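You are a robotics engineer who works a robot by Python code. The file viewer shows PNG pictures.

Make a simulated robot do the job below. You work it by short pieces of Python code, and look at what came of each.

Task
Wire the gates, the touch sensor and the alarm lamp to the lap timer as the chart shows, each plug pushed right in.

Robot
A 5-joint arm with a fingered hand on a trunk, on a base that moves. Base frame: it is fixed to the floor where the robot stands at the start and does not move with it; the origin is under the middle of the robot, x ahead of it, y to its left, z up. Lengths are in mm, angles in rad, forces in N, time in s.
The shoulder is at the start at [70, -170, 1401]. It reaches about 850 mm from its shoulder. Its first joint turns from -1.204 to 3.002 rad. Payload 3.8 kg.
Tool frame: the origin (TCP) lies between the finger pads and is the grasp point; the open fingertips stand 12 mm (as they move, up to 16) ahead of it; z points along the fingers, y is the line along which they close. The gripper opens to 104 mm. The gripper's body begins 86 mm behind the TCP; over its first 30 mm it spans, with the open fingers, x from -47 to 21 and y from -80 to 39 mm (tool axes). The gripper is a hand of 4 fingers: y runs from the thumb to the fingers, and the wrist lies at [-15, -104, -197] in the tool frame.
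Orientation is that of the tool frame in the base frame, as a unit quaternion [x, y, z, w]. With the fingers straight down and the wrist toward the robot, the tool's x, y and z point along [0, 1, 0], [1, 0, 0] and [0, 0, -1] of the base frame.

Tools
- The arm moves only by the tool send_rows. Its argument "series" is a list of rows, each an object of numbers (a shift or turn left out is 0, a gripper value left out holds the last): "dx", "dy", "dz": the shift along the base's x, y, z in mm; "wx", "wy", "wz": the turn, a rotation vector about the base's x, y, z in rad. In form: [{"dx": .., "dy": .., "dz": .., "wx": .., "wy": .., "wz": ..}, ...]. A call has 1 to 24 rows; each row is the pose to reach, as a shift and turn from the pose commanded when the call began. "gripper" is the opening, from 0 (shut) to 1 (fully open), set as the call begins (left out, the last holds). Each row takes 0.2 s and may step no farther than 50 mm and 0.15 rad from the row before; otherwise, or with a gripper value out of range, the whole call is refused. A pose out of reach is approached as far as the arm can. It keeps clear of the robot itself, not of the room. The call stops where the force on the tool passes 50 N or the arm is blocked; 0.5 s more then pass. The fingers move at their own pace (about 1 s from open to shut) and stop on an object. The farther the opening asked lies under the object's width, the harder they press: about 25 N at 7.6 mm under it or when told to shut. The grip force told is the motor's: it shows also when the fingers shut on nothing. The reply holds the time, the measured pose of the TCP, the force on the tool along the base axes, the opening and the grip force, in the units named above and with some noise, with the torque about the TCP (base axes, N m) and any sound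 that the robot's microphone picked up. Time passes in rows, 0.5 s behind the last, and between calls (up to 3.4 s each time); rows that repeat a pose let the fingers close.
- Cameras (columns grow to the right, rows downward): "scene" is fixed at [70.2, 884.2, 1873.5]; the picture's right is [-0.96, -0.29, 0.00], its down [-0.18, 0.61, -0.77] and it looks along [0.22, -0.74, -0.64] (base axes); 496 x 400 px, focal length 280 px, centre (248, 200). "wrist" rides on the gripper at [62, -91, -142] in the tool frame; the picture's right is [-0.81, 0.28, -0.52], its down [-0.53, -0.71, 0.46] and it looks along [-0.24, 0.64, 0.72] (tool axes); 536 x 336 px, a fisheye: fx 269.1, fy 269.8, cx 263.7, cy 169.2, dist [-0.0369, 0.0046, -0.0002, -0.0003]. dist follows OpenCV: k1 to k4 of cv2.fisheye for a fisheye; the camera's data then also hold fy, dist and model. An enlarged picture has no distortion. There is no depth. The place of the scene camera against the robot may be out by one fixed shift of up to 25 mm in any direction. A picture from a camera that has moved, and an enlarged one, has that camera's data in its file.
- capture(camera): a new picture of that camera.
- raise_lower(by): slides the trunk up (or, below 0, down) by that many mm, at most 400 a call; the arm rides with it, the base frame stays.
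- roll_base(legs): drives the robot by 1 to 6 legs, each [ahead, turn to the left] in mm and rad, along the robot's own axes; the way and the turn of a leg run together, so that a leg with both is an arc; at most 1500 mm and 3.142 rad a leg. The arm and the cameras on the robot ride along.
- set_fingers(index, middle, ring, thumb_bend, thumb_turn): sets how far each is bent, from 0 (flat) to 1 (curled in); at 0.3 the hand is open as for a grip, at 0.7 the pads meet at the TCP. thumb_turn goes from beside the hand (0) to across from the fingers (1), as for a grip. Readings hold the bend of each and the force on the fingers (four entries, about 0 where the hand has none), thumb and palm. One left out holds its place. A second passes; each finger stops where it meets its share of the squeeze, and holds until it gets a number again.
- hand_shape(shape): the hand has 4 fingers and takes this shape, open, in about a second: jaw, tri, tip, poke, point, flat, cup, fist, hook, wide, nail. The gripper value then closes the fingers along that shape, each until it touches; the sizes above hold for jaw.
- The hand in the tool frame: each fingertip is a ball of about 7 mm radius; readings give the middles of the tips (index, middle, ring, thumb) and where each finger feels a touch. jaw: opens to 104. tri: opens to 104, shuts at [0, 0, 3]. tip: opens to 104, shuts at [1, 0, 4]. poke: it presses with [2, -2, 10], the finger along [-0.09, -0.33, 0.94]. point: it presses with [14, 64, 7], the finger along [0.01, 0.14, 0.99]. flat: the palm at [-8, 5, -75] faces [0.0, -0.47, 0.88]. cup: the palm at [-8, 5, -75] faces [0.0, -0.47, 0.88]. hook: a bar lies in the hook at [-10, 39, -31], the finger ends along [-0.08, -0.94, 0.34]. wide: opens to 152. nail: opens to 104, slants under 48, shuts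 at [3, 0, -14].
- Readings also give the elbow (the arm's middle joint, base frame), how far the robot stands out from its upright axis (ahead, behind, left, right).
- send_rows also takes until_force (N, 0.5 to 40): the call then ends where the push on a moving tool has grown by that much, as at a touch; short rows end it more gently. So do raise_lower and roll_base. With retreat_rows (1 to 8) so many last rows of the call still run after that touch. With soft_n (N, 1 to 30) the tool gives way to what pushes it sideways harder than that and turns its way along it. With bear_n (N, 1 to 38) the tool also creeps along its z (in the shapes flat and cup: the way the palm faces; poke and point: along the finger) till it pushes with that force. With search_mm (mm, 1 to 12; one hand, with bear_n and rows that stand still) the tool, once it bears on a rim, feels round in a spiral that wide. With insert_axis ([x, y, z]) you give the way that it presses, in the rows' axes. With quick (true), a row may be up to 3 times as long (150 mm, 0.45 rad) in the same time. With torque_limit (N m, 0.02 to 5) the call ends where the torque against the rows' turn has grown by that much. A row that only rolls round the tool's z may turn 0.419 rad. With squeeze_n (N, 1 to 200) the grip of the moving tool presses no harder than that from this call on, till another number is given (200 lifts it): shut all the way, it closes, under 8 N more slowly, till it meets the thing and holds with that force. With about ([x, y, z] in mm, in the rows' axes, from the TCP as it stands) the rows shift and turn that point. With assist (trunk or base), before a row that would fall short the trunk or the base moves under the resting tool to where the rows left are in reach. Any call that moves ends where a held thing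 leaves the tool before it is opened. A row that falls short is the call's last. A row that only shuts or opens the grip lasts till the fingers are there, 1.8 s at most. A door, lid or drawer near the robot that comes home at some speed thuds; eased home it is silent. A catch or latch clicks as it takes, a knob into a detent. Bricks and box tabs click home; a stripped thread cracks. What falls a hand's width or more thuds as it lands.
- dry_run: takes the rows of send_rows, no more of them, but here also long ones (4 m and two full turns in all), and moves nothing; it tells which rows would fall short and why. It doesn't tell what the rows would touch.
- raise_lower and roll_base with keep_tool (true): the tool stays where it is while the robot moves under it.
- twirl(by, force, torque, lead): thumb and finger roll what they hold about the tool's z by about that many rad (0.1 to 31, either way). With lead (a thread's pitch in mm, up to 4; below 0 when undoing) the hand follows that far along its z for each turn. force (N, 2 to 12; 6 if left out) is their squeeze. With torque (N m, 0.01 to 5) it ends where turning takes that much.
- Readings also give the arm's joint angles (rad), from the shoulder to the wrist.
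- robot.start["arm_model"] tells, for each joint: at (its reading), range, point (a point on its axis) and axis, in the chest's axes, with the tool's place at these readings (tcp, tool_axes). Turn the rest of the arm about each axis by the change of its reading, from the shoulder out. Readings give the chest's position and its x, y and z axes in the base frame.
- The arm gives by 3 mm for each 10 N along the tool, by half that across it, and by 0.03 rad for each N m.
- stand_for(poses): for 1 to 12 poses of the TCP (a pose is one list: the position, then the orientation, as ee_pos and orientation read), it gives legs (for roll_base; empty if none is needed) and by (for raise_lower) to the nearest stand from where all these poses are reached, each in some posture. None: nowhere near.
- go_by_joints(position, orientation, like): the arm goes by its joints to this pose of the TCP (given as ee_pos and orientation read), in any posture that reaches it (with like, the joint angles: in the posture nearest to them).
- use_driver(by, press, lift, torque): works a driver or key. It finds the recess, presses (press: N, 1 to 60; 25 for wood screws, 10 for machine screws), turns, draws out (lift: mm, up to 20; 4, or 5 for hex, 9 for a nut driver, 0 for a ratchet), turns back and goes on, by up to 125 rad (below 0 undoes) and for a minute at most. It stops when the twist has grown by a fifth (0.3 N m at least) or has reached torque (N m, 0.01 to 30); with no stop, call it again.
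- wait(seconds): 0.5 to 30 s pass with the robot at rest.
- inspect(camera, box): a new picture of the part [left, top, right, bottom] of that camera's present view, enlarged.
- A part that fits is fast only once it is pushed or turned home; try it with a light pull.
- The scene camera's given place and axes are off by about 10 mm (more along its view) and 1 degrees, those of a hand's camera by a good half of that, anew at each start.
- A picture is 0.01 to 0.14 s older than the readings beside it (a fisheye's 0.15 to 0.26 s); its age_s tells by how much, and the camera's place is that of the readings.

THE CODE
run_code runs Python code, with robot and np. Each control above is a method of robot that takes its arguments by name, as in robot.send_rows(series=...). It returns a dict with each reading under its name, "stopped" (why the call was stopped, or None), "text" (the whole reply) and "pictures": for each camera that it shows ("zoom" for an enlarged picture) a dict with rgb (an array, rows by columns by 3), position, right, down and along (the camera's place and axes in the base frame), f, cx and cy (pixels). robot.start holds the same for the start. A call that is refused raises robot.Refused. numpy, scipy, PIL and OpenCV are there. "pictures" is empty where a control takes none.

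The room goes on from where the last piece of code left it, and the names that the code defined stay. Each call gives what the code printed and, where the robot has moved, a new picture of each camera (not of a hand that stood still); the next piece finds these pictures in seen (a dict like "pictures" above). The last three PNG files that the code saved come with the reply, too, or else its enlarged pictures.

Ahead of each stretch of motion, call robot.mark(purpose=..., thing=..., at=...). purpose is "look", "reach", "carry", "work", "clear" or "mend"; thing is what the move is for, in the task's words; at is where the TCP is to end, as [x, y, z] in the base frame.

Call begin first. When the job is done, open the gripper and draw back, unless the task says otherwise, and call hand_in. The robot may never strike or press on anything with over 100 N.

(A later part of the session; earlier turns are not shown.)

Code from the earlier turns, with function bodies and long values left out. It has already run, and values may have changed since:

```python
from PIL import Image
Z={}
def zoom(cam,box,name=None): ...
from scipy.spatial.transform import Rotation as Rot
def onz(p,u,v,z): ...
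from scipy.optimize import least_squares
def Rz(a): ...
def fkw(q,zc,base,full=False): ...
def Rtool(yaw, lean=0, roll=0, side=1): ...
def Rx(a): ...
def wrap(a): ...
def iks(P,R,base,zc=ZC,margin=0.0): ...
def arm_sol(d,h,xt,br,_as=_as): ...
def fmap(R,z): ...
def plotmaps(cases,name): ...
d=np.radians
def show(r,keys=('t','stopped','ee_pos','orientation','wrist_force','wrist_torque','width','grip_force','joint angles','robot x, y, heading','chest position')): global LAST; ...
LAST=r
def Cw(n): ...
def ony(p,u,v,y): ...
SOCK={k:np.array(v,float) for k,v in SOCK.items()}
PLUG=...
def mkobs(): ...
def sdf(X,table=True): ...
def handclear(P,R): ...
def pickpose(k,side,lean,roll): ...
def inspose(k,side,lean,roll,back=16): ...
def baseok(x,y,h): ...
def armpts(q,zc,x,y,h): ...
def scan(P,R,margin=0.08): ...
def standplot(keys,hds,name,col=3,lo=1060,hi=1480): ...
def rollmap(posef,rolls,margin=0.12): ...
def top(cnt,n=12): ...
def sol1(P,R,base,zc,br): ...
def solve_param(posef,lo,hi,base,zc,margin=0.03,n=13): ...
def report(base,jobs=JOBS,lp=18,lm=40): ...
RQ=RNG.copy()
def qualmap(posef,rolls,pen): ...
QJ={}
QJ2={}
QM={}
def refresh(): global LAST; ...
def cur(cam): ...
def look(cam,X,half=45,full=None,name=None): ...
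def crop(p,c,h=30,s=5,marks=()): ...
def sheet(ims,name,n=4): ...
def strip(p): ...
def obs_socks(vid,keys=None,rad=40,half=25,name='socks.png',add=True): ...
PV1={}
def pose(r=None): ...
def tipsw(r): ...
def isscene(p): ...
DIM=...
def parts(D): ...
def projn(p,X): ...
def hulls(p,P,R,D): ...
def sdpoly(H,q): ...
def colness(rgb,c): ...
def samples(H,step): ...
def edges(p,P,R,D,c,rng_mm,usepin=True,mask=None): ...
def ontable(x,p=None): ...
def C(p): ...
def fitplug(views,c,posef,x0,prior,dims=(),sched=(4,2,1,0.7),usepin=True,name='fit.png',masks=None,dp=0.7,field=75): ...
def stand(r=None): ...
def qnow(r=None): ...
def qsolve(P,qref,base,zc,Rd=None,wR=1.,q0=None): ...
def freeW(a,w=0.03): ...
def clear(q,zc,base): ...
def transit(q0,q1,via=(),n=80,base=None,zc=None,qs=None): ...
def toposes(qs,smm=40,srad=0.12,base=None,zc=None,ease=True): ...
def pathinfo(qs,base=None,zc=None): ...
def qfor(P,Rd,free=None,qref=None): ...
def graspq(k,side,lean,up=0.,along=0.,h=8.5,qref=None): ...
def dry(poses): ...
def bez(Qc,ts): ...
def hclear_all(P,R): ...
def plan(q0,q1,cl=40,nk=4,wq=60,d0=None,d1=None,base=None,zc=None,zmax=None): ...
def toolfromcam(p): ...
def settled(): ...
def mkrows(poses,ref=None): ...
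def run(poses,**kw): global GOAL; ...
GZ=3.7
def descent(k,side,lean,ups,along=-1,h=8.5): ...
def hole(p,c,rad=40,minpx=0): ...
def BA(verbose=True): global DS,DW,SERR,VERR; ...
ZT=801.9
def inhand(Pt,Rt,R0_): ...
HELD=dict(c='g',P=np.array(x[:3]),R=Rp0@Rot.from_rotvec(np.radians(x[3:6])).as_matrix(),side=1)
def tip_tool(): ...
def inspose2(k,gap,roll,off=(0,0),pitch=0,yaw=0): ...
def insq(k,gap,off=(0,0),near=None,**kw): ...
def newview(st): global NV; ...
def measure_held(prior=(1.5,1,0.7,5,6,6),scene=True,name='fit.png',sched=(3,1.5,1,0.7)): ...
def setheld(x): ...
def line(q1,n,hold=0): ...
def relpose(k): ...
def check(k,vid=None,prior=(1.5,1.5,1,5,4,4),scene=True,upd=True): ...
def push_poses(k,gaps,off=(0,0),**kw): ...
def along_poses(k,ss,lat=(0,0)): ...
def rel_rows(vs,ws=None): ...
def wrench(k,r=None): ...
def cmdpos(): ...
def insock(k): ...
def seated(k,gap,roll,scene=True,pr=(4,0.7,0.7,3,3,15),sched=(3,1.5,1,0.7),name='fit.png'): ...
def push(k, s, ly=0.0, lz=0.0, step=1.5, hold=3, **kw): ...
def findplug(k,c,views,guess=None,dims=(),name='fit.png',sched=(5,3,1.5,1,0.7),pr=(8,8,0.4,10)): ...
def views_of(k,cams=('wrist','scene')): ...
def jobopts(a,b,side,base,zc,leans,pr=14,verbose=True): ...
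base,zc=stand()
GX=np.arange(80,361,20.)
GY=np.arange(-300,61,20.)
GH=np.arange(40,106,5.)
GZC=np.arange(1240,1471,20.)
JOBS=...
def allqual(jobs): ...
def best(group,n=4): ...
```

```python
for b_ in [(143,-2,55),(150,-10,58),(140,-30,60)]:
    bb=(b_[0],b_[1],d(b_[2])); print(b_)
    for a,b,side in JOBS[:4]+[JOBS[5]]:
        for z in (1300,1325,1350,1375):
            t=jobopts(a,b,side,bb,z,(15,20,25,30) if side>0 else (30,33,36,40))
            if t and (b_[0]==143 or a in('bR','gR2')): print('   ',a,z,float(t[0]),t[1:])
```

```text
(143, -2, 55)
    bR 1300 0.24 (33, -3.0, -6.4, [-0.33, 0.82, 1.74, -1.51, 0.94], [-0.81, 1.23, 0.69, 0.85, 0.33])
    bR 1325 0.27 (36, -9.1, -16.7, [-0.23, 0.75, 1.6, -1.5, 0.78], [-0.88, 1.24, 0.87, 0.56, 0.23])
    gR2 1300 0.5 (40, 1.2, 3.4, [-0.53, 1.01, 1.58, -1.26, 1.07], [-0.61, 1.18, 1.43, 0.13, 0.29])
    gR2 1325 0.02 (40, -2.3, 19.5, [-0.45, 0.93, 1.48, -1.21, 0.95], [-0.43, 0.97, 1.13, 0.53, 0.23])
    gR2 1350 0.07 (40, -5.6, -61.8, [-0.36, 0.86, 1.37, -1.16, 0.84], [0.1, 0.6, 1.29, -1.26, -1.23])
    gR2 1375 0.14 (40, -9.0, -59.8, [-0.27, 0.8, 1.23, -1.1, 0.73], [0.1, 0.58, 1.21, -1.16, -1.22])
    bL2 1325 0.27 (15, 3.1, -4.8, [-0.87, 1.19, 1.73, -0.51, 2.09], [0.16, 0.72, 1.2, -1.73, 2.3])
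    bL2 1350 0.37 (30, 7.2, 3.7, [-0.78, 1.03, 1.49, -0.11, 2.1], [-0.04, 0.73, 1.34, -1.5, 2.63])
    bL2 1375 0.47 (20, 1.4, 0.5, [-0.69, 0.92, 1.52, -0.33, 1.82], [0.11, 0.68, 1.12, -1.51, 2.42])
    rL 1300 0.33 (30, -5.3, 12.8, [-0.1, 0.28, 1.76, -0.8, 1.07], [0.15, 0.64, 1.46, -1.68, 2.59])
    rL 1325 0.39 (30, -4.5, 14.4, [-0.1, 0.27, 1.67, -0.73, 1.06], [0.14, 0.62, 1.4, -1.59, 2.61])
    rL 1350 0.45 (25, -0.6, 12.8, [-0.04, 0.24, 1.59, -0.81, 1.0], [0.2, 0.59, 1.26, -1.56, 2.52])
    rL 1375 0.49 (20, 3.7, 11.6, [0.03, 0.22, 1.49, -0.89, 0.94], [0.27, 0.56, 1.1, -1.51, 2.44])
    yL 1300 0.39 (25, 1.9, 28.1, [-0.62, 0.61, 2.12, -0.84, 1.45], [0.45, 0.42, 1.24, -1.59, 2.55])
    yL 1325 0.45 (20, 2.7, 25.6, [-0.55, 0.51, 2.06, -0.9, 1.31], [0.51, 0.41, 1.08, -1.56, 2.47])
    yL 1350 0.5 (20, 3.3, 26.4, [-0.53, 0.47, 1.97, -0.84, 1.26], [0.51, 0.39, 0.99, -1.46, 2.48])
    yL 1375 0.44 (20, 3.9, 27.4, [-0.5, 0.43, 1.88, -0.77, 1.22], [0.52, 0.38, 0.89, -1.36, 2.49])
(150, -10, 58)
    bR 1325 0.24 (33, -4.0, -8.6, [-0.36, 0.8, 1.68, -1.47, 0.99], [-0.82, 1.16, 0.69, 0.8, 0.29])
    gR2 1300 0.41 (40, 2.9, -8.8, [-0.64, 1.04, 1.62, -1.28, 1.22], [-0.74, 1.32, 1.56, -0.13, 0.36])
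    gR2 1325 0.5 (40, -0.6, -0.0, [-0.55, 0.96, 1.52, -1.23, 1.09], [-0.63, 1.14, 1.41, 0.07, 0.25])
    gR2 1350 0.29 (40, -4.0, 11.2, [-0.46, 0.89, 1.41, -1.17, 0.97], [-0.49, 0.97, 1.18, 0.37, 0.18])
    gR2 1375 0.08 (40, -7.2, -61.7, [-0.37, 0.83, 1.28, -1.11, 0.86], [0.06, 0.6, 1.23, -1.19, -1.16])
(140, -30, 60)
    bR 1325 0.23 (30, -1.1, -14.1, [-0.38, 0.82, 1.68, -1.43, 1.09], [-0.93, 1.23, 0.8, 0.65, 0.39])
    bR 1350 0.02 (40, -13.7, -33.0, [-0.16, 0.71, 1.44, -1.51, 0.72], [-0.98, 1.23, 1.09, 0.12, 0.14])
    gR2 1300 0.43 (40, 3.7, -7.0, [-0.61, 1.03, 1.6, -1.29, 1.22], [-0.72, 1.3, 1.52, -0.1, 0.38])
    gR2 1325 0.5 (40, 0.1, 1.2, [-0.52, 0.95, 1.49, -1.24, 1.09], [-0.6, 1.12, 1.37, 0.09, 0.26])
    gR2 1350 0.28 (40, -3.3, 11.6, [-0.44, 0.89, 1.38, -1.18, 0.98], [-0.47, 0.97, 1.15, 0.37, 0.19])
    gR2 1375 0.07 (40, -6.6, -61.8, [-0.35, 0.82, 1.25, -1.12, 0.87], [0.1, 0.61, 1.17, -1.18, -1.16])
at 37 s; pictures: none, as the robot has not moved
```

```python
def jobopts(a,b,side,base,zc,leans,pr=14,back=12):
    best=None
    for l in leans:
        s1=solve_param(lambda r:pickpose(a,side,l,r),-pr,pr,base,zc,n=5); s2=solve_param(lambda r:inspose(b,side,l,r,back),*sorted((-20*side,65*side)),base,zc,n=8)
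        for r1,qa in s1:
            for r2,qb in s2:
                mg=min(np.minimum(q-RQ[:,0],RQ[:,1]-q).min() for q in (qa,qb)); sc=min(mg,0.5,(pr-abs(r1))/18,(42-abs(r2*side-22))/30)
                if best is None or sc>best[0]: best=(float(round(sc,2)),l,round(r1,1),round(r2,1),qa.round(2).tolist(),qb.round(2).tolist())
    return best
def bestjob(a,b,side,bb,zs=range(1260,1471,15)):
    o=[(t[0],z,t) for z in zs for t in [jobopts(a,b,side,bb,z,(15,22,30) if side>0 else (30,35,40))] if t]
    return max(o) if o else None
for b_ in [(170,-60,65),(160,-120,72),(150,-160,78),(180,-160,80),(170,-220,85),(160,-280,90)]:
    bb=(b_[0],b_[1],d(b_[2])); print(b_)
    for a,b,side in JOBS[:4]:
        t=bestjob(a,b,side,bb); print('   ',a,t[1:] if t else None)
```

```text
(170, -60, 65)
    bR (1365, (0.27, 30, -5.0, -10.1, [-0.39, 0.74, 1.61, -1.42, 1.11], [-0.84, 1.07, 0.72, 0.7, 0.32]))
    gR2 (1365, (0.5, 40, -4.0, -2.2, [-0.52, 0.86, 1.44, -1.24, 1.09], [-0.58, 1.01, 1.35, -0.0, 0.17]))
    bL2 (1410, (0.44, 15, 5.1, -5.0, [-0.7, 0.82, 1.52, -0.49, 1.85], [0.15, 0.66, 0.89, -1.52, 2.46]))
    rL (1395, (0.4, 22, 6.8, 8.4, [0.02, 0.27, 1.41, -0.85, 1.15], [0.21, 0.59, 1.04, -1.52, 2.61]))
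(160, -120, 72)
    bR (1395, (0.23, 35, -9.2, -25.6, [-0.23, 0.67, 1.35, -1.43, 1.01], [-0.93, 1.06, 0.98, 0.2, 0.26]))
    gR2 (1380, (0.5, 35, -0.2, 4.8, [-0.54, 0.84, 1.38, -1.19, 1.26], [-0.52, 0.97, 1.16, 0.17, 0.31]))
    bL2 (1380, (0.36, 15, 5.1, -9.2, [-0.79, 0.94, 1.62, -0.61, 2.08], [0.21, 0.71, 0.82, -1.63, 2.47]))
    rL (1365, (0.39, 22, 5.6, 4.6, [0.08, 0.35, 1.41, -0.93, 1.27], [0.29, 0.64, 0.95, -1.61, 2.62]))
(150, -160, 78)
    bR (1410, (0.3, 35, -7.3, -23.2, [-0.19, 0.67, 1.21, -1.37, 1.08], [-0.86, 0.98, 0.84, 0.27, 0.27]))
    gR2 (1410, (0.5, 40, -3.8, -2.0, [-0.38, 0.76, 1.12, -1.17, 1.13], [-0.43, 0.88, 1.04, 0.06, 0.16]))
    bL2 (1395, (0.26, 22, 9.1, -7.2, [-0.78, 0.92, 1.46, -0.41, 2.24], [0.19, 0.72, 0.71, -1.5, 2.63]))
    rL (1350, (0.35, 22, 3.6, 1.7, [0.1, 0.44, 1.38, -0.94, 1.37], [0.37, 0.69, 0.8, -1.61, 2.61]))
(180, -160, 80)
    bR (1425, (0.25, 30, -5.2, -21.5, [-0.33, 0.66, 1.32, -1.34, 1.25], [-0.9, 0.94, 0.86, 0.31, 0.34]))
    gR2 (1440, (0.5, 35, -4.1, 0.7, [-0.45, 0.72, 1.13, -1.09, 1.25], [-0.44, 0.83, 0.97, 0.16, 0.21]))
    bL2 (1395, (0.21, 15, 7.8, -13.8, [-0.83, 0.91, 1.6, -0.62, 2.2], [0.22, 0.7, 0.66, -1.62, 2.55]))
    rL (1365, (0.33, 22, 6.0, -1.3, [0.05, 0.42, 1.4, -0.96, 1.42], [0.29, 0.67, 0.87, -1.68, 2.67]))
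(170, -220, 85)
    bR (1440, (0.31, 35, -8.5, -25.6, [-0.11, 0.62, 1.02, -1.33, 1.12], [-0.84, 0.9, 0.88, 0.12, 0.27]))
    gR2 (1425, (0.5, 35, -0.4, 0.6, [-0.43, 0.74, 1.14, -1.17, 1.32], [-0.43, 0.87, 0.97, 0.1, 0.29]))
    bL2 (1350, (0.15, 15, 4.6, -15.6, [-0.94, 1.09, 1.74, -0.77, 2.46], [0.31, 0.77, 0.61, -1.71, 2.51]))
    rL (1335, (0.27, 22, 3.9, -0.9, [0.14, 0.48, 1.34, -1.0, 1.47], [0.42, 0.72, 0.72, -1.67, 2.65]))
(160, -280, 90)
    bR (1440, (0.33, 35, -8.0, -23.4, [0.03, 0.63, 0.8, -1.27, 1.11], [-0.81, 0.9, 0.84, 0.13, 0.35]))
    gR2 (1410, (0.5, 40, 0.5, -4.4, [-0.31, 0.74, 1.03, -1.28, 1.25], [-0.39, 0.89, 0.98, -0.09, 0.26]))
    bL2 (1335, (-0.02, 22, 10.5, 64.5, [-1.04, 1.24, 1.66, -0.58, 2.81], [-1.02, 1.25, 1.23, 0.04, -1.71]))
    rL (1275, (0.25, 30, -0.8, 1.5, [0.15, 0.6, 1.39, -0.96, 1.63], [0.42, 0.8, 0.82, -1.75, 2.74]))
at 37 s; pictures: none, as the robot has not moved
```

```python
B2=(155,-150,d(77)); base,zc=stand()
def graspq(k,side,lean,up=0.,along=0.,h=8.5,st=None,rng_=30):
    base,zc=st or stand(); xy,yaw=PLUG[k]; a=Rz(d(yaw))[:,0]
    def pf(r):
        R=Rtool(d(yaw),d(lean),d(r),side); return np.array([xy[0],xy[1],ZT+h+up])+a*along-R[:,2]*GZ,R
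    s=solve_param(pf,-rng_,rng_,base,zc); s.sort(key=lambda t:abs(t[0])); return s[0][1],s[0][0]
qg,ro=graspq('bR',-1,34,along=-6,st=(B2,zc)); print(qg,ro,graspq('bR',-1,34,up=45,along=-6,st=(B2,zc)))
Pg,Rg=fkw(qg,zc,B2)
qh=qsolve(Pg+[-25,0,140],qg,B2,zc,Rd=Rg); print(qh,fkw(qh,zc,base)[0])
def drive(b,legs,n=8):
    out=[]; x,y,h=b
    for s,t in legs:
        for i in range(n):
            x+=s/n*np.cos(h+t/n/2); y+=s/n*np.sin(h+t/n/2); h+=t/n; out.append((x,y,h))
    return out
def legs2(b0,b1,s1):
    f=lambda v:(np.array(drive(b0,[[s1,v[0]],[v[1],v[2]]],30)[-1])-b1)*[1,1,300]
    s=least_squares(f,[0.3,np.sign(s1)*200,0.1]); return [[s1,round(s.x[0],3)],[round(s.x[1],1),round(s.x[2],3)]]
b0=tuple(LAST['robot x, y, heading']); legs=legs2(b0,np.array(B2),-60); print(legs)
print([(fkw(qh,zc,b)[0].round().tolist(),int(clear(qh,zc,b))) for b in drive(b0,legs,3)])
Pt,Rt=settled(); qa=qsolve(Pt-Rt[:,2]*22,qnow(),base,zc,Rd=Rt)
qs=[qnow()+(qa-qnow())*t for t in np.linspace(0,1,8)[:-1]]+plan(qa,qh,cl=45,d0=-Rt[:,2]); pathinfo(qs); ps=toposes(qs,smm=40,srad=0.135); dry(ps)
```

```text
[-0.23  0.68  1.29 -1.41  1.1 ] -6.573967021645787 (array([-0.33,  0.75,  1.5 , -1.54,  1.2 ]), -1.5816496405931786)
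[-0.4   0.86  1.85 -1.92  1.19] [ 735.9  -154.7   953.51]
[[-60, np.float64(0.628)], [np.float64(-191.3), np.float64(-0.051)]]
[([762.0, -58.0, 954.0], 76), ([768.0, 42.0, 954.0], 68), ([753.0, 142.0, 954.0], 97), ([743.0, 70.0, 954.0], 88), ([732.0, -2.0, 954.0], 101), ([720.0, -74.0, 954.0], 115)]
path [[812, 351, 861], [803, 337, 869], [788, 296, 873], [776, 233, 875], [771, 159, 880], [769, 80, 889], [765, 2, 904], [753, -73, 924], [737, -148, 951]]
clear [13, 19, 26, 42, 47, 52, 59, 51, 51, 56, 68, 83, 101, 101] margin [0.75 0.48 0.67 0.09 0.59] maxstep 0.025
16 rows: every row is in reach
fingertips at the last pose, as now bent (base frame): [[742.0, -161.0, 950.0], [745.0, -124.0, 1002.0], [738.0, -130.0, 1018.0], [723.0, -150.0, 949.0]]
at 37 s; pictures: scene, wrist
```

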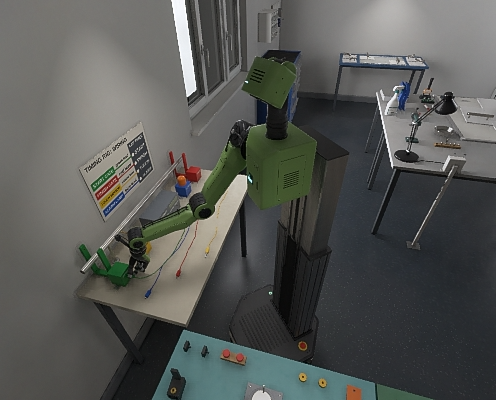

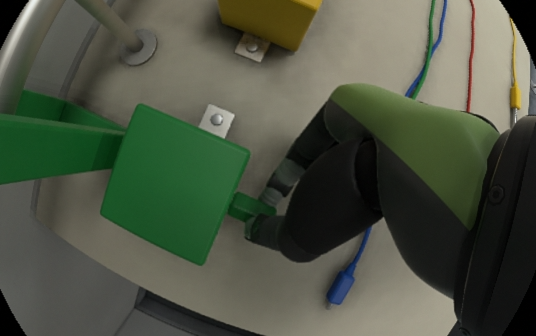

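```python
DONE=['START']
_mkobs=mkobs
def mkobs2(skip=()):
    U,B=_mkobs()
    for k in DONE:
        if k not in skip: B.append((np.array([SOCK[k][0],SOCK[k][1],0.]),np.array([-70,-9,ZT]),np.array([0,9,ZT+50])))
    return U,B
OB=mkobs2()
qh=qsolve(Pg+[-15,0,105],qg,B2,zc); print(qh)
print([(fkw(qh,zc,b)[0].round().tolist(),int(clear(qh,zc,b))) for b in drive(b0,legs,3)])
qa=qsolve(Pt-Rt[:,2]*24,qnow(),base,zc,Rd=Rt)
qs=[qnow()+(qa-qnow())*t for t in np.linspace(0,1,8)[:-1]]+plan(qa,qh,cl=45,d0=-Rt[:,2]); pathinfo(qs); ps=toposes(qs,smm=40,srad=0.135)
robot.mark(purpose='clear',thing='green plug in START gate',at=ps[-1][0].round().tolist())
r=run([(Pt,Rt)]+ps,gripper=0.27)
vid=newview('C'); g=obs_socks(vid,[k for k in SOCK if k not in DONE])
a=zoom('scene',[95,160,255,310],'s_tab2'); Image.fromarray(a['rgb']).resize((992,800),Image.LANCZOS).save('tab.png')
x,views=seated('START',0.2,40)
```

```text
[-0.25  0.78  1.6  -1.88  1.02]
[([772.0, -62.0, 919.0], 42), ([778.0, 41.0, 919.0], 35), ([763.0, 142.0, 919.0], 67), ([753.0, 70.0, 919.0], 62), ([742.0, -2.0, 919.0], 73), ([730.0, -74.0, 919.0], 88)]
path [[812, 350, 862], [802, 323, 884], [788, 277, 890], [778, 216, 887], [773, 144, 883], [770, 68, 884], [765, -7, 890], [756, -80, 902], [745, -153, 917]]
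clear [-3, 15, 32, 45, 47, 52, 56, 44, 45, 47, 52, 59, 67, 67] margin [0.9  0.48 0.85 0.12 0.59] maxstep 0.027
{'t': 42.1, 'stopped': None, 'ee_pos': [741.7, -158.6, 916.1], 'orientation': [0.801, 0.454, -0.358, 0.155], 'wrist_force': [-0.7, -0.4, 0.3], 'wrist_torque': [0.01, -0.01, 0.0], 'width': 26.6, 'grip_force': 0.2, 'joint angles': [-0.255, 0.773, 0.0, 1.609, 0.0, -1.874, 1.023], 'robot x, y, heading': [221.0, 89.5, 0.767], 'chest position': [221.0, 89.9, 1401.0]}
settled [ 741.29 -157.25  918.27] err [-3.    2.96 -0.26] [0.36 0.02 0.35]
tT res px [-15.28   8.  ] mm [-1.55  0.81] size [4.04 8.3 ]
ALARM res px [ 0.71 -0.65] mm [ 0.12 -0.11] size [2.34 6.52]
fit [-0.78 -0.1   0.08 -0.13 -0.13 44.78] sd [1.06 0.62 0.67 1.68 2.52 7.85] med 0.1 39
gap -0.78 plug in tool [ 406.28 -204.3  -285.22] [ 0.36  0.81 -0.46]
at 42 s; pictures: scene, wrist, socks.png, tab.png, fit.png
```

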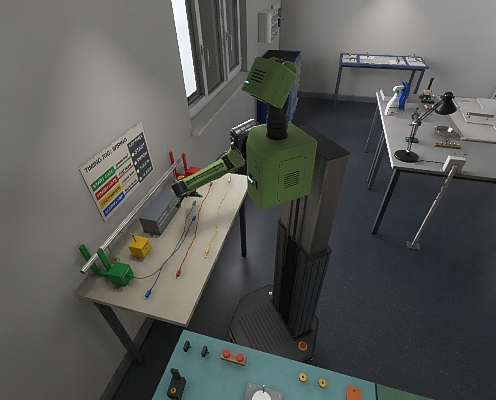

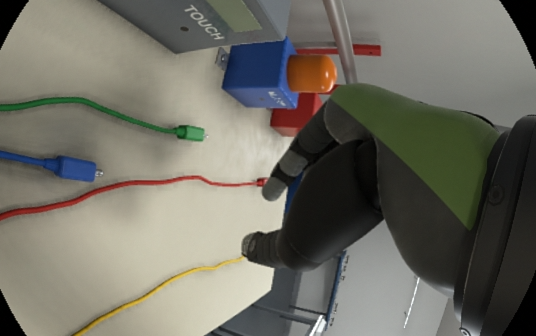

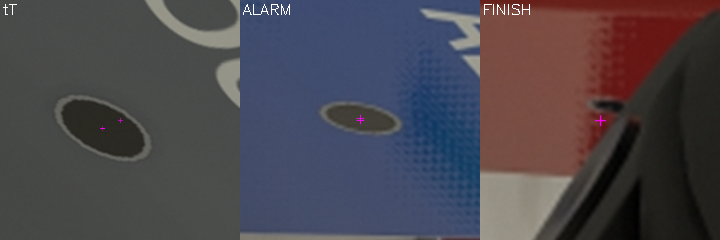

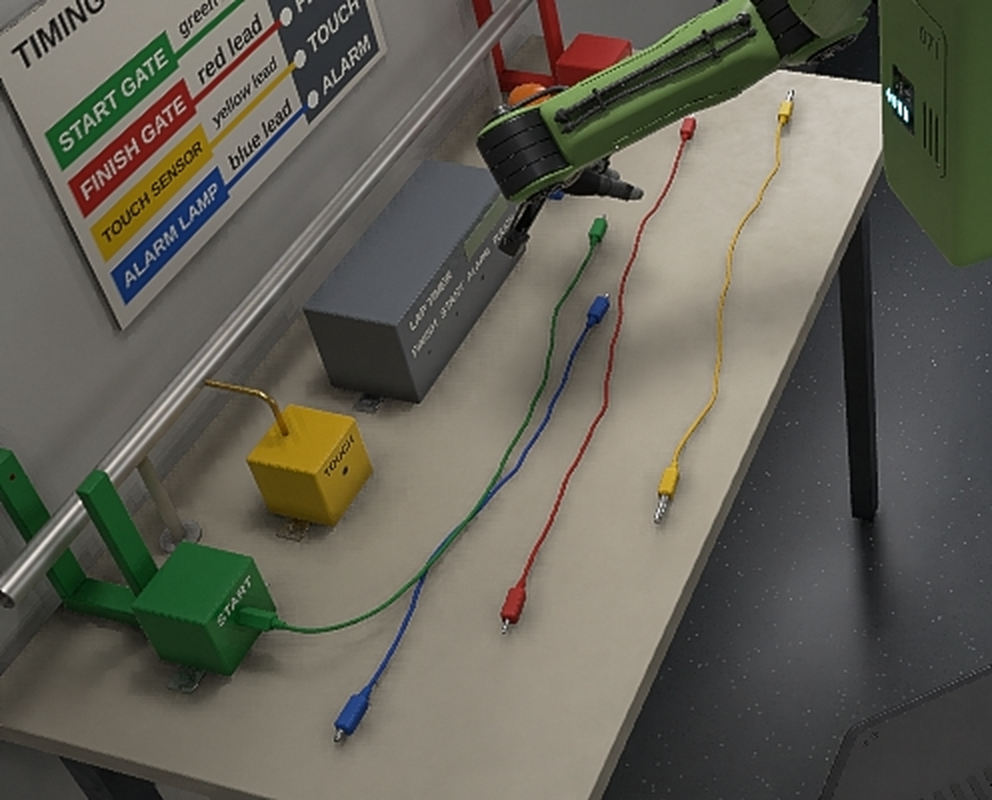

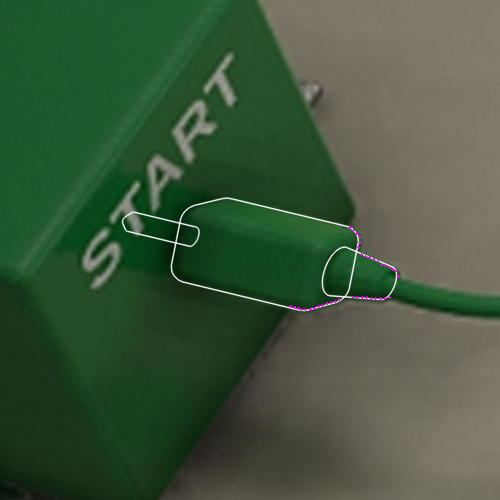

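```python
s=BA()
T2=C(Z['s_tab2']); X=onz(T2,598/2,231/2,ZT+7); X2=onz(T2,604/2,215/2,ZT+7); print(X,X2)
PLUG['gR']=(X[:2],-80)
vs=views_of('gR'); vs[0]['vid']=vid; x,D=findplug('gR','g',vs,name='f1.png')
vs=views_of('bR'); vs[0]['vid']=vid; x,D=findplug('bR','b',vs,name='f2.png')
b0=tuple(LAST['robot x, y, heading']); legs=legs2(b0,np.array(B2),-60); legs=[[float(a),float(b)] for a,b in legs]; print(legs)
robot.mark(purpose='reach',thing='blue lead, right plug',at=[730,-74,919])
r=robot.roll_base(legs=legs); show(r)
```

```text
cost 23.5 n 158 max 1.7 DS [-0.14 -1.59  0.15] [-22.84   5.49  -3.9 ] DW [-0.78 -0.72  0.36] [4.86 1.17 6.73] sd [0.15 0.14 0.11] [0.69 0.65 0.63]
START [840.9 367.5 842.2]; TOUCHs [848.7 208.  842. ]; tF [856.3  51.7 842. ]; tS [858.9  -4.4 842. ]; tA [861.5 -60.4 841.9]; tT [ 864.1 -116.4  841.9]; ALARM [ 871.9 -272.2  842. ]; FINISH [ 878.7 -431.7  842.1]
{'A': [0.1, 2.0, -2.0], 'B': [-3.9, -2.3, -0.4], 'C': [0.0, -0.0, 0.0]}
timer yaw 2.68 56.08
[ 802.06 -196.4   808.9 ] [ 808.1  -223.51  808.9 ]
fit [ 802.31 -198.65  808.95  -78.73] sd [0.15 0.44 0.33 0.3 ] med 0.27 195
fit [743.71 -82.68 809.23 -87.1 ] sd [0.06 0.19 0.27 0.25] med 0.21 255
[[-60.0, 0.628], [-191.3, -0.051]]
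{'t': 45.8, 'stopped': None, 'ee_pos': [726.5, -73.4, 917.5], 'orientation': [0.636, 0.666, -0.298, 0.251], 'wrist_force': [-1.3, -0.7, 0.4], 'wrist_torque': [0.04, 0.0, 0.0], 'width': 26.6, 'grip_force': 0.2, 'joint angles': [-0.255, 0.771, 0.0, 1.609, 0.0, -1.874, 1.026], 'robot x, y, heading': [160.5, -151.0, 1.353], 'chest position': [156.2, -153.8, 1400.9]}
at 46 s; pictures: scene, wrist, f1.png, f2.png
```

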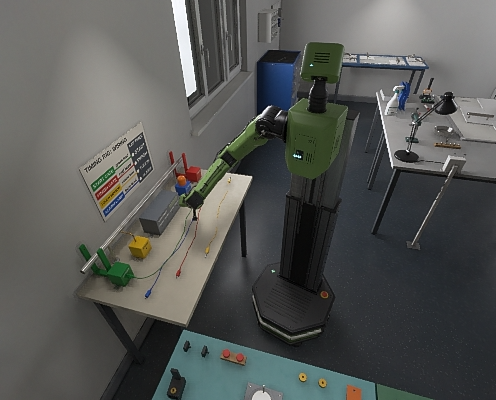

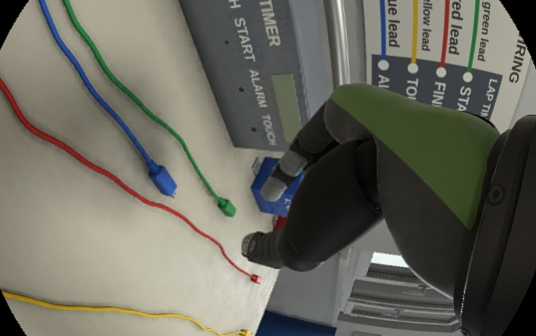

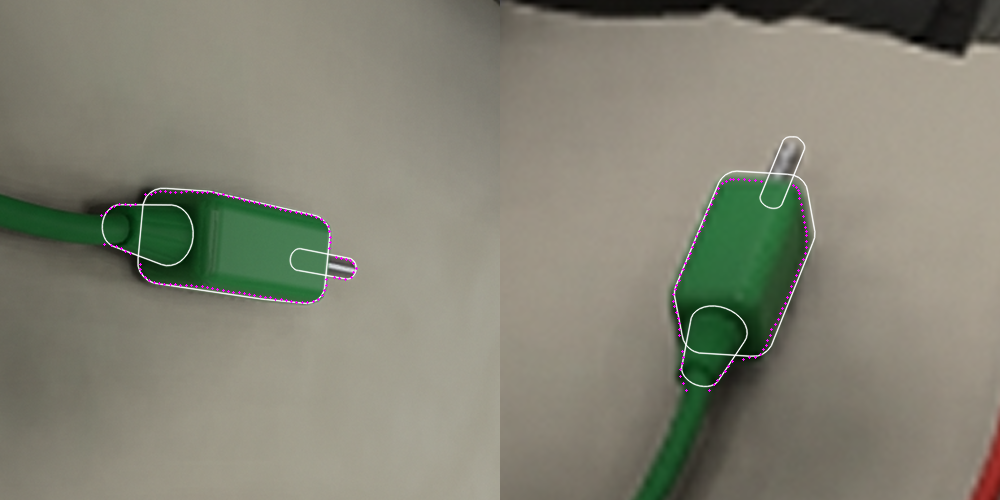

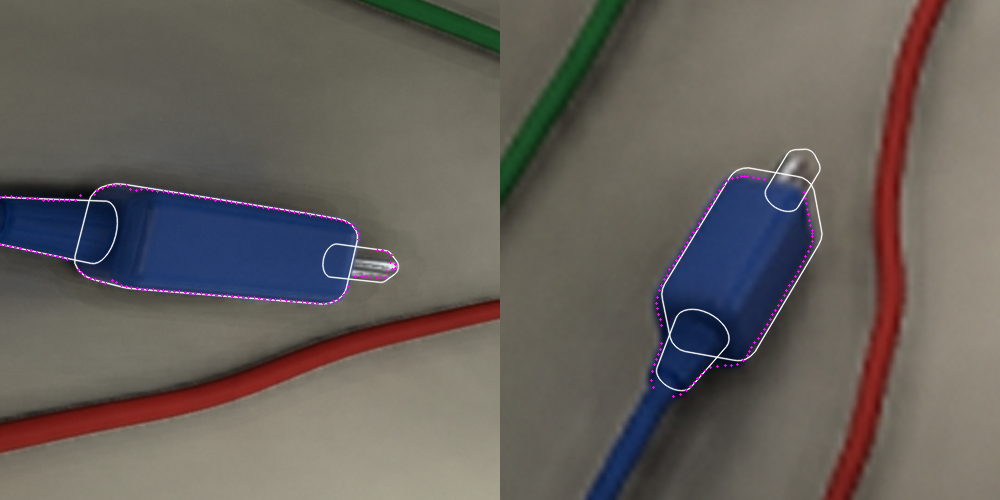

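```python
def stand(r=None):
    r=r or LAST; b=r['robot x, y, heading']; return (b[0],b[1]+0.2,b[2]),r['chest position'][2]
base,zc=stand(); print(settled()[0],fkw(qnow(),zc,base)[0],cmdpos())
vid=newview('D'); g=obs_socks(vid,['tF','tS','tA','tT'])
s=BA()
vs=views_of('bR'); vs[0]['vid']=vid; x,D=findplug('bR','b',vs,name='f2.png')
vs=views_of('gR'); vs[0]['vid']=vid; x,D=findplug('gR','g',vs,name='f1.png')
```

```text
[727.36 -70.05 921.  ] [730.84 -68.91 916.84] [726.9  -70.99 916.79]
tS res px [ 14.88 -25.98] mm [ 1.75 -3.06] size [3.52 5.03]
tA res px [ 11.81 -19.06] mm [ 1.63 -2.63] size [4.78 6.56]
tT res px [  9.43 -14.77] mm [ 1.49 -2.33] size [4.85 7.33]
cost 28.0 n 173 max 1.7 DS [-0.27 -1.78  0.14] [-17.5    2.55  -6.94] DW [-0.71 -0.73  0.28] [4.7  1.4  6.77] sd [0.15 0.13 0.11] [0.68 0.65 0.6 ]
START [840.9 369.4 842.3]; TOUCHs [848.8 209.8 842.2]; tF [856.5  53.5 842.3]; tS [859.2  -2.5 842.2]; tA [861.8 -58.6 842.1]; tT [ 864.4 -114.6  842. ]; ALARM [ 872.4 -270.4  842.2]; FINISH [ 879.4 -429.8  842.2]
{'A': [-0.6, 1.1, -1.7], 'B': [-4.3, -3.8, 0.2], 'C': [-0.0, -1.7, 0.2], 'D': [0.0, 0.0, -0.0]}
timer yaw 2.67 56.08
fit [744.25 -80.66 808.99 -87.39] sd [0.23 0.35 0.37 0.31] med 0.15 143
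fit [ 802.07 -196.15  808.73  -78.95] sd [0.36 0.62 0.38 0.36] med 0.15 94
at 46 s; pictures: scene, wrist, socks.png, f2.png, f1.png
```

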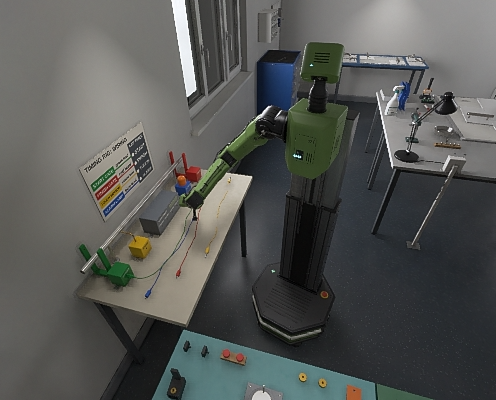

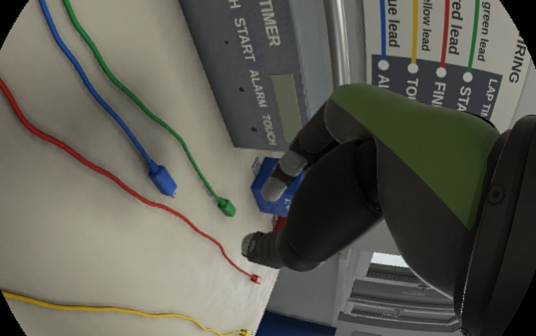

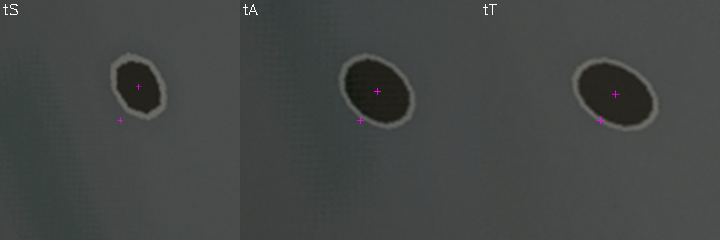

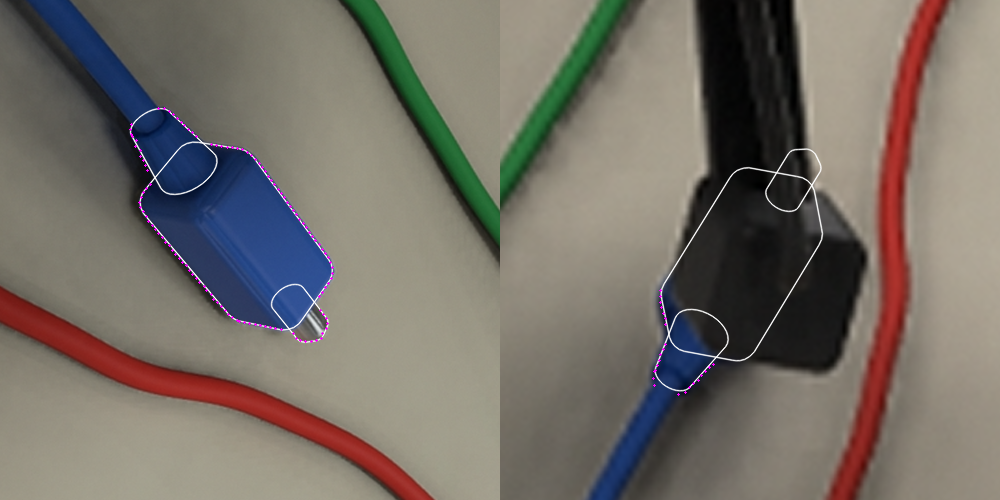

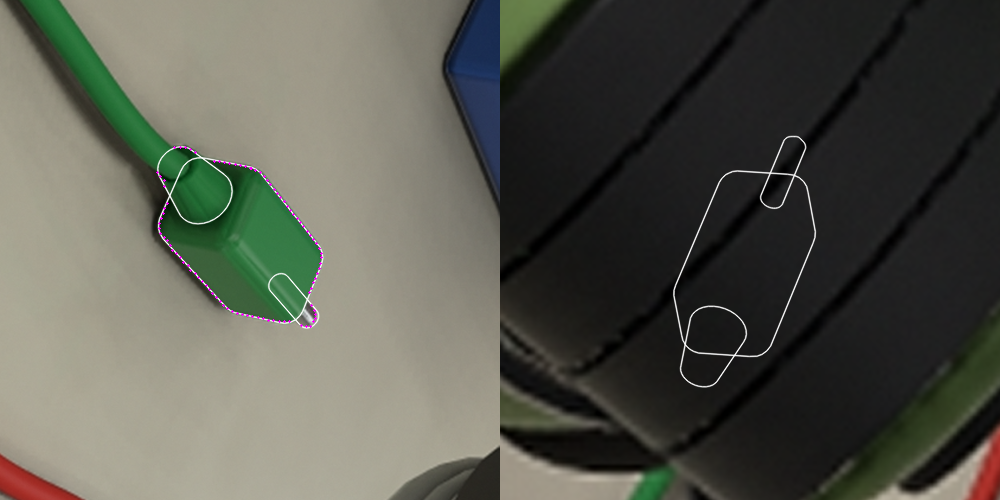

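```python
print({k:np.r_[np.degrees(v[:3]),v[3:]].round(1).tolist() for k,v in VERR.items()})
print(r['pictures'].keys())
P,R=pose(); 
for nm,p in (('seen',seen['wrist']),('now',cur('wrist'))): print(nm,R.T@(p['position']-P),p['position'],p['age_s'])
# red and green cables near the blue plug
p=views_of('bR',('wrist',))[0]; p['vid']=vid; Cp=C(p)
def cablepts(p,c,z=None,th=0.6,n=400):
    col=colness(p['rgb'],c); v,u=np.where(col>th); Cp=C(p)
    if len(u)==0: return np.zeros((0,3))
    i=np.random.default_rng(0).choice(len(u),min(n,len(u)),replace=False)
    return np.array([onz(Cp,u[j]+0.5,v[j]+0.5,ZT+2 if z is None else z) for j in i])
def around(k,p,cs):
    xy,yaw=PLUG[k]; U=Rz(d(yaw))
    for c in cs:
        Y=(cablepts(p,c)-np.r_[xy,0])@U
        print(c,[(a,np.round(np.median(Y[abs(Y[:,0]-a)<4,1]),1).item()) for a in range(-40,41,10) if (abs(Y[:,0]-a)<4).any()])
around('bR',p,'rg')
for l in (30,33,36):
    q,ro=graspq('bR',-1,l,along=-6); print(l,ro,q,[(round(t,1),q.round(2).tolist()) for t,q in solve_param(lambda r:inspose('ALARM',-1,l,r,14),-60,20,base,zc)])
```

```text
{'w0': [0.2, 0.1, 0.0, 0.3, -0.2, -0.3], 'w1': [-0.1, 0.0, -0.1, -0.3, 0.0, 0.6], 'w2': [-0.0, 0.0, 0.1, -0.6, -0.4, 0.8], 'w3': [-0.0, -0.0, -0.0, 0.2, 0.4, -0.5], 'w4': [0.1, -0.0, 0.0, 0.7, -0.1, -0.6], 'w6': [-0.0, -0.0, -0.0, -0.3, 0.2, -0.1], 'w7': [-0.0, -0.0, 0.1, 0.5, -0.4, 0.0], 'w8': [-0.1, -0.1, -0.1, -1.0, 0.5, 0.2]}
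dict_keys([])
seen [  63.1   -90.46 -144.74] [638.7  73.1 980.3] 0.222
now [  63.1   -90.46 -144.74] [638.7  73.1 980.3] 0.222
r [(-40, -32.6), (-30, -31.0), (-20, -29.4), (-10, -27.4), (0, -24.3), (10, -20.6), (20, -14.7), (30, -12.0), (40, -8.2)]
g [(-30, 38.2), (-20, 41.3), (-10, 44.5), (0, 46.0), (10, 45.9), (20, 45.0), (30, 46.1), (40, 45.9)]
Traceback (most recent call last):
  File "code19", line 9, in solve_param
    ts=np.linspace(lo,hi,n); v=[sol1(*posef(t),base,zc,br) for t in ts]
                                ~~~~^^^^^^^^^^^^^^^^^^^^^^
  File "code19", line 5, in sol1
    q,r,ok=arm_sol(W[None],B.T@R@HT,B.T@R[:,0],br); return q[0],r[0],ok[0]
           ~~~~~~~^^^^^^^^^^^^^^^^^^^^^^^^^^^^^^^^
  File "code10", line 4, in arm_sol
    q,r,ok=_as(d,h,xt,br); q[...,4]*=-1; return q,r,ok
           ~~~^^^^^^^^^^^
  File "code9", line 22, in arm_sol
    s=d[...,1]/wz; ok&=abs(s)<1; q2=np.arcsin(np.clip(s,-1,1))
                   ^^^^^^^^^^^^
ValueError: non-broadcastable output operand with shape (1,) doesn't match the broadcast shape (3,)
at 46 s; pictures: 325_zoom.png
```

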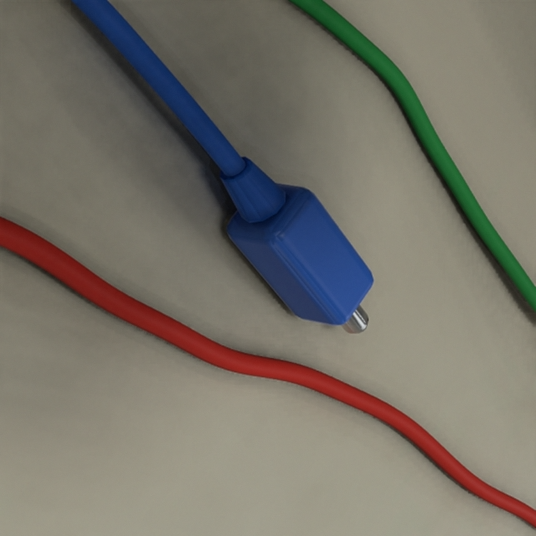

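```python
def _mk_arm_sol():
    E=np.array([29.65,0,-339.5]); Fv=np.array([-29.69,0,-283.45]); l1=np.linalg.norm(E); l2=np.linalg.norm(Fv); aa=np.arctan2(E[0],-E[2]); bb_=np.arctan2(Fv[0],-Fv[2])
    def arm_sol(dv,h,xt,br):
        D=np.linalg.norm(dv,axis=-1); c=(D**2-l1**2-l2**2)/(2*l1*l2)
        ok=abs(c)<1; q4=np.arccos(np.clip(c,-1,1))+aa-bb_
        wx=E[0]+l2*np.sin(bb_+q4); wz=E[2]-l2*np.cos(bb_+q4)
        s=dv[...,1]/wz; ok&=abs(s)<1; q2=np.arcsin(np.clip(s,-1,1))
        if br: q2=np.pi-q2
        q1=wrap(np.arctan2(dv[...,0],-dv[...,2])-np.arctan2(wx,-wz*np.cos(q2))-0.9)+0.9
        c1,s1,c2,s2=np.cos(q1),np.sin(q1),np.cos(q2),np.sin(q2)
        ex=np.stack([c1,0*c1,s1],-1); ez1=np.stack([-s1,0*c1,c1],-1); ey1=np.stack([0*c1,1+0*c1,0*c1],-1)
        ey=c2[...,None]*ey1-s2[...,None]*ez1; ez=s2[...,None]*ey1+c2[...,None]*ez1
        t=np.arctan2((ex*h).sum(-1),-(ez*h).sum(-1)); ex3=np.cos(t)[...,None]*ex+np.sin(t)[...,None]*ez
        return np.stack([q1,q2,q4,wrap(t-q4),np.arctan2((ex3*xt).sum(-1),(ey*xt).sum(-1))],-1),(ey*h).sum(-1),ok
    return arm_sol
arm_sol=_mk_arm_sol(); PSI=d(2.7); NORM={k:PSI for k in SOCK}; OB=mkobs2()
for l in (30,33,36):
    q,ro=graspq('bR',-1,l,along=-6); print(l,ro,q,[(round(t,1),q.round(2).tolist()) for t,q in solve_param(lambda r:inspose('ALARM',-1,l,r,14),-60,20,base,zc)])
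def approach(k,side,lean,up0=30,along=-6,h=8.5):
    # descend with the final orientation of the pinch kept as far as the arm allows
    base,zc=stand(); return [graspq(k,side,lean,up=u,along=along,h=h) for u in (up0,up0*0.6,up0*0.3,0)]
print([round(t[1],1) for t in approach('bR',-1,33)])
```

```text
30 -3.871486435119131 [-0.3   0.69  1.37 -1.38  1.22] [(-21.8, [-0.95, 1.03, 0.91, 0.3, 0.4])]
33 -5.725646533569531 [-0.26  0.68  1.32 -1.41  1.14] [(-27.1, [-0.98, 1.05, 1.0, 0.14, 0.36])]
36 -7.890194954460833 [-0.21  0.67  1.28 -1.44  1.07] [(-31.5, [-0.99, 1.05, 1.06, 0.02, 0.3])]
[-2.5, -3.8, -4.8, -5.7]
at 46 s; pictures: none, as the robot has not moved
```

```python
def run(poses,ref=None,**kw):
    global GOAL
    if ref=='cmd': ref=(cmdpos(),settled()[1])
    rows=mkrows(poses,ref); r=robot.send_rows(series=rows,**kw); show(r,('t','stopped','ee_pos','wrist_force','width','grip_force','joint angles','chest position')); GOAL=poses[-1]
    P,R=settled(); print('settled',P,'err',P-poses[-1][0],np.degrees(Rot.from_matrix(R@poses[-1][1].T).as_rotvec()))
    for l in r['text'].split('\n'):
        if 'heard' in l: print(l)
    return r
q1,ro=graspq('bR',-1,32,up=14,along=-6); Pq=fkw(q1,zc,base)[0]
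qs=transit(qnow(),q1,via=[Pq+[-1,0,35]]); pathinfo(qs); ps=toposes(qs,smm=25)
robot.mark(purpose='reach',thing='blue lead, right plug',at=(Pq-[0,0,14]).round().tolist())
r=run(ps,ref='cmd'); print(r['fingertips'])
vid=newview('D'); g=obs_socks(vid,['tF','tS','tA','tT','ALARM'])
def pregrasp(k,c,vid=None):
    vs=views_of(k,('wrist',)); 
    if vid: vs[0]['vid']=vid
    x,D=findplug(k,c,vs,sched=(4,2,1,0.7),pr=(6,6,0.7,6)); Pt,Rt=settled(); print('plug in tool',Rt.T@(np.array(x[:3])-Pt)); return x
x=pregrasp('bR','b')
```

```text
clear [85, 81, 78, 75, 73, 72, 68, 62, 55, 49, 43, 36, 30, 24, 23] margin [0.85 1.11 0.9  0.13 1.8 ] maxstep 0.006
{'t': 48.0, 'stopped': None, 'ee_pos': [745.1, -74.4, 826.6], 'wrist_force': [-1.3, -0.2, -0.1], 'width': 26.6, 'grip_force': 0.1, 'joint angles': [-0.297, 0.71, 0.0, 1.393, 0.0, -1.436, 1.197], 'chest position': [155.6, -153.0, 1401.0]}
settled [744.89 -73.54 828.4 ] err [ 0.72 -0.91  0.77] [-0.09 -0.19 -0.04]
[[-1.1, 21.2, 4.7], [-8.6, -4.1, -46.8], [-24.9, -6.6, -55.3], [-0.1, -22.0, 3.4]]
tS res px [-12.73 -12.69] mm [-1.23 -1.23] size [4.17 4.75]
tA res px [-12.31 -14.38] mm [-1.39 -1.63] size [5.5  6.29]
fit [745.85 -78.79 808.53 -87.38] sd [0.4  0.56 0.49 0.43] med 0.09 97
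plug in tool [ 6.03  1.9  19.58]
at 48 s; pictures: scene, wrist, socks.png, fit.png
```

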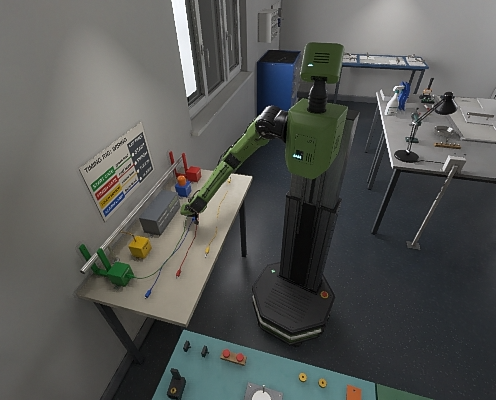

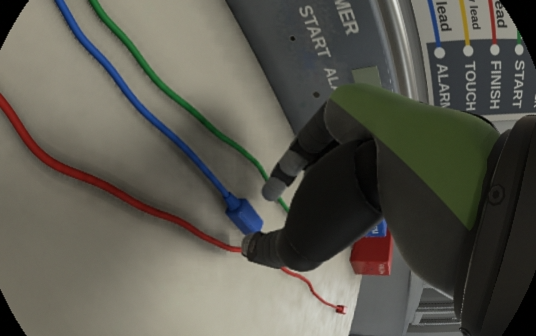

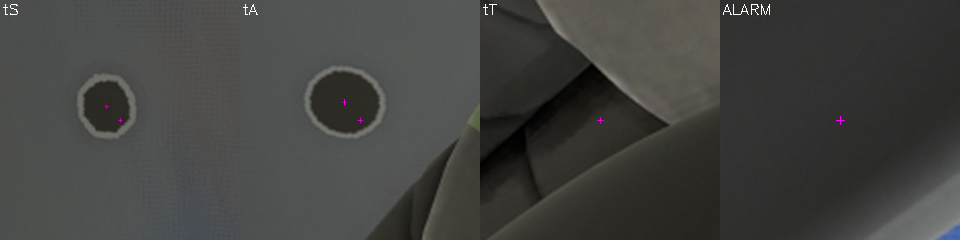

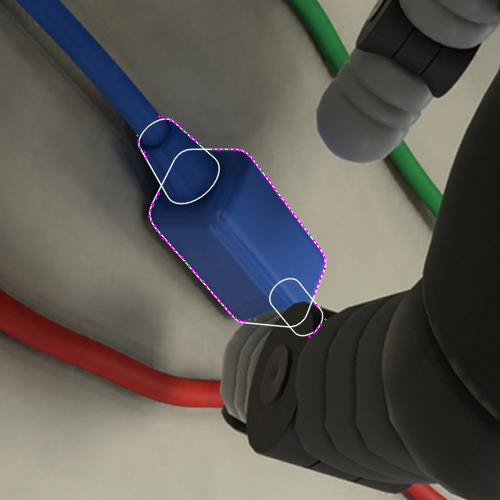

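```python
CH={}
def setstand():
    c=LAST['chest position']; CH['b']=(c[0],c[1],LAST['robot x, y, heading'][2])
setstand()
def stand(r=None): return CH['b'],(r or LAST)['chest position'][2]
base,zc=stand()
ps=descent('bR',-1,32,[10,6,3,1,-1,-2.5],along=-6)
r=run(ps,until_force=1.8); print(np.array(tipsw(r))[[0,3]],r['finger forces'])
vid=newview('D'); g=obs_socks(vid,['tF','tS','tA'])
x=pregrasp('bR','b')
```

```text
{'t': 49.7, 'stopped': "stopped in row 6: the force on the tool changed by as much as was asked; the commanded pose now lies on the row's line, as far along as the tool got", 'ee_pos': [745.9, -70.7, 814.2], 'wrist_force': [-0.2, 0.4, 0.2], 'width': 26.6, 'grip_force': 0.1, 'joint angles': [-0.25, 0.686, 0.0, 1.312, 0.0, -1.396, 1.155], 'chest position': [155.5, -153.0, 1401.0]}
settled [745.5  -70.82 815.9 ] err [-0.37 -0.06  4.77] [-0.07 -0.32 -0.1 ]
[[766.85 -73.23 808.96]
 [723.84 -73.53 813.3 ]] [0.3, 0.0, 0.1, 0.0, 0.0, 0.1]
tS res px [-2.04  2.13] mm [-0.19  0.2 ] size [4.29 4.72]
fit [744.89 -80.47 808.85 -87.65] sd [0.53 0.68 0.59 0.62] med 0.07 64
plug in tool [-4.37 -0.41 11.13]
at 50 s; pictures: scene, wrist, socks.png, fit.png
```

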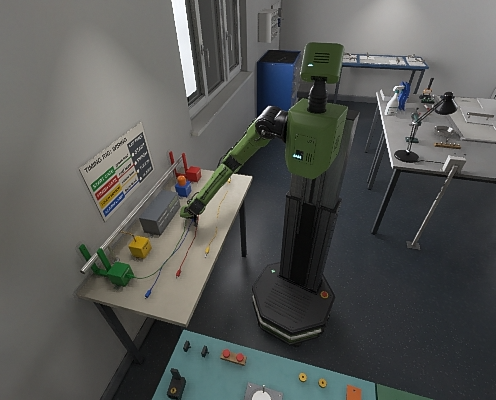

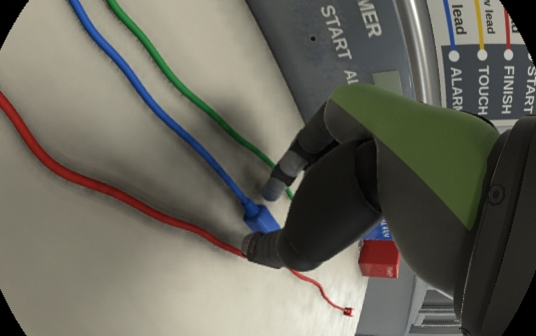

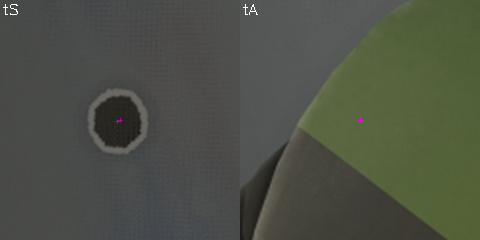

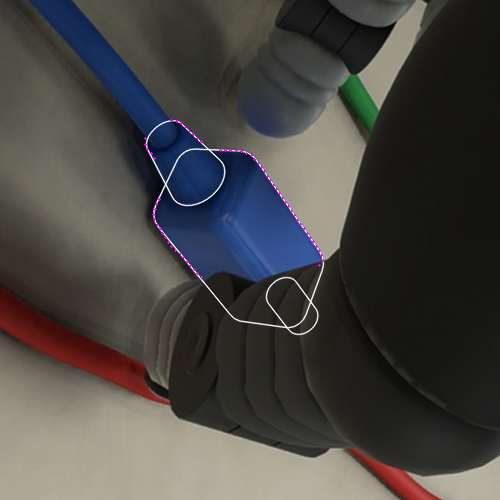

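```python
print(cmdpos()-settled()[0])
def grab(k,c,side,dz=-1.5,dv=(0,0,0)):
    v=np.array([0,0,dz])+dv
    r=robot.send_rows(series=rel_rows([v*0.3,v*0.7,v,v,v]),gripper=0.0); show(r,('t','stopped','ee_pos','wrist_force','width','grip_force'))
    if r['grip_force']<15:
        r=robot.send_rows(series=[dict(dx=0)],gripper=0.0); show(r,('t','stopped','ee_pos','wrist_force','width','grip_force'))
    print(r['fingertips'],r.get('touch'),r['finger forces'])
    Pt,Rt=settled(); xy,yaw=PLUG[k]
    HELD.update(c=c,side=side,P=Rt.T@(np.r_[xy,ZT+6.95]-Pt),R=Rt.T@Rz(d(yaw)))
    pv=look('wrist',Pt+Rt@HELD['P'],58)
    x,D=fitplug([pv],c,inhand(Pt,Rt,HELD['R']),np.r_[HELD['P'],0,0,0],(2,2,1.5,8,4,6),field=90,sched=(3,1.5,1,0.7)); setheld(x); print(HELD['P'],HELD['R'][:,0])
grab('bR','b',-1)
```

```text
[-0.17  0.85 -2.33]
{'t': 51.8, 'stopped': None, 'ee_pos': [745.7, -70.7, 813.7], 'wrist_force': [0.2, 1.4, 5.4], 'width': 6.7, 'grip_force': 25.3}
[[1.0, 11.9, 3.1], [-8.5, -2.6, -56.4], [-25.0, -6.2, -63.7], [0.3, -10.6, 2.1]] [[0.8, 9.8, 4.4], None, None, [0.1, -5.9, 1.7]] [27.5, 0.0, 0.1, 0.1, 24.7, 0.1]
fit [-5.38  1.86 10.44 -2.59 -0.65 -0.57] sd [0.65 0.86 1.15 5.15 2.37 2.08] med 0.08 37
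[-5.38  1.86 10.44] [-0.85 -0.01  0.52]
at 52 s; pictures: scene, wrist, fit.png
```

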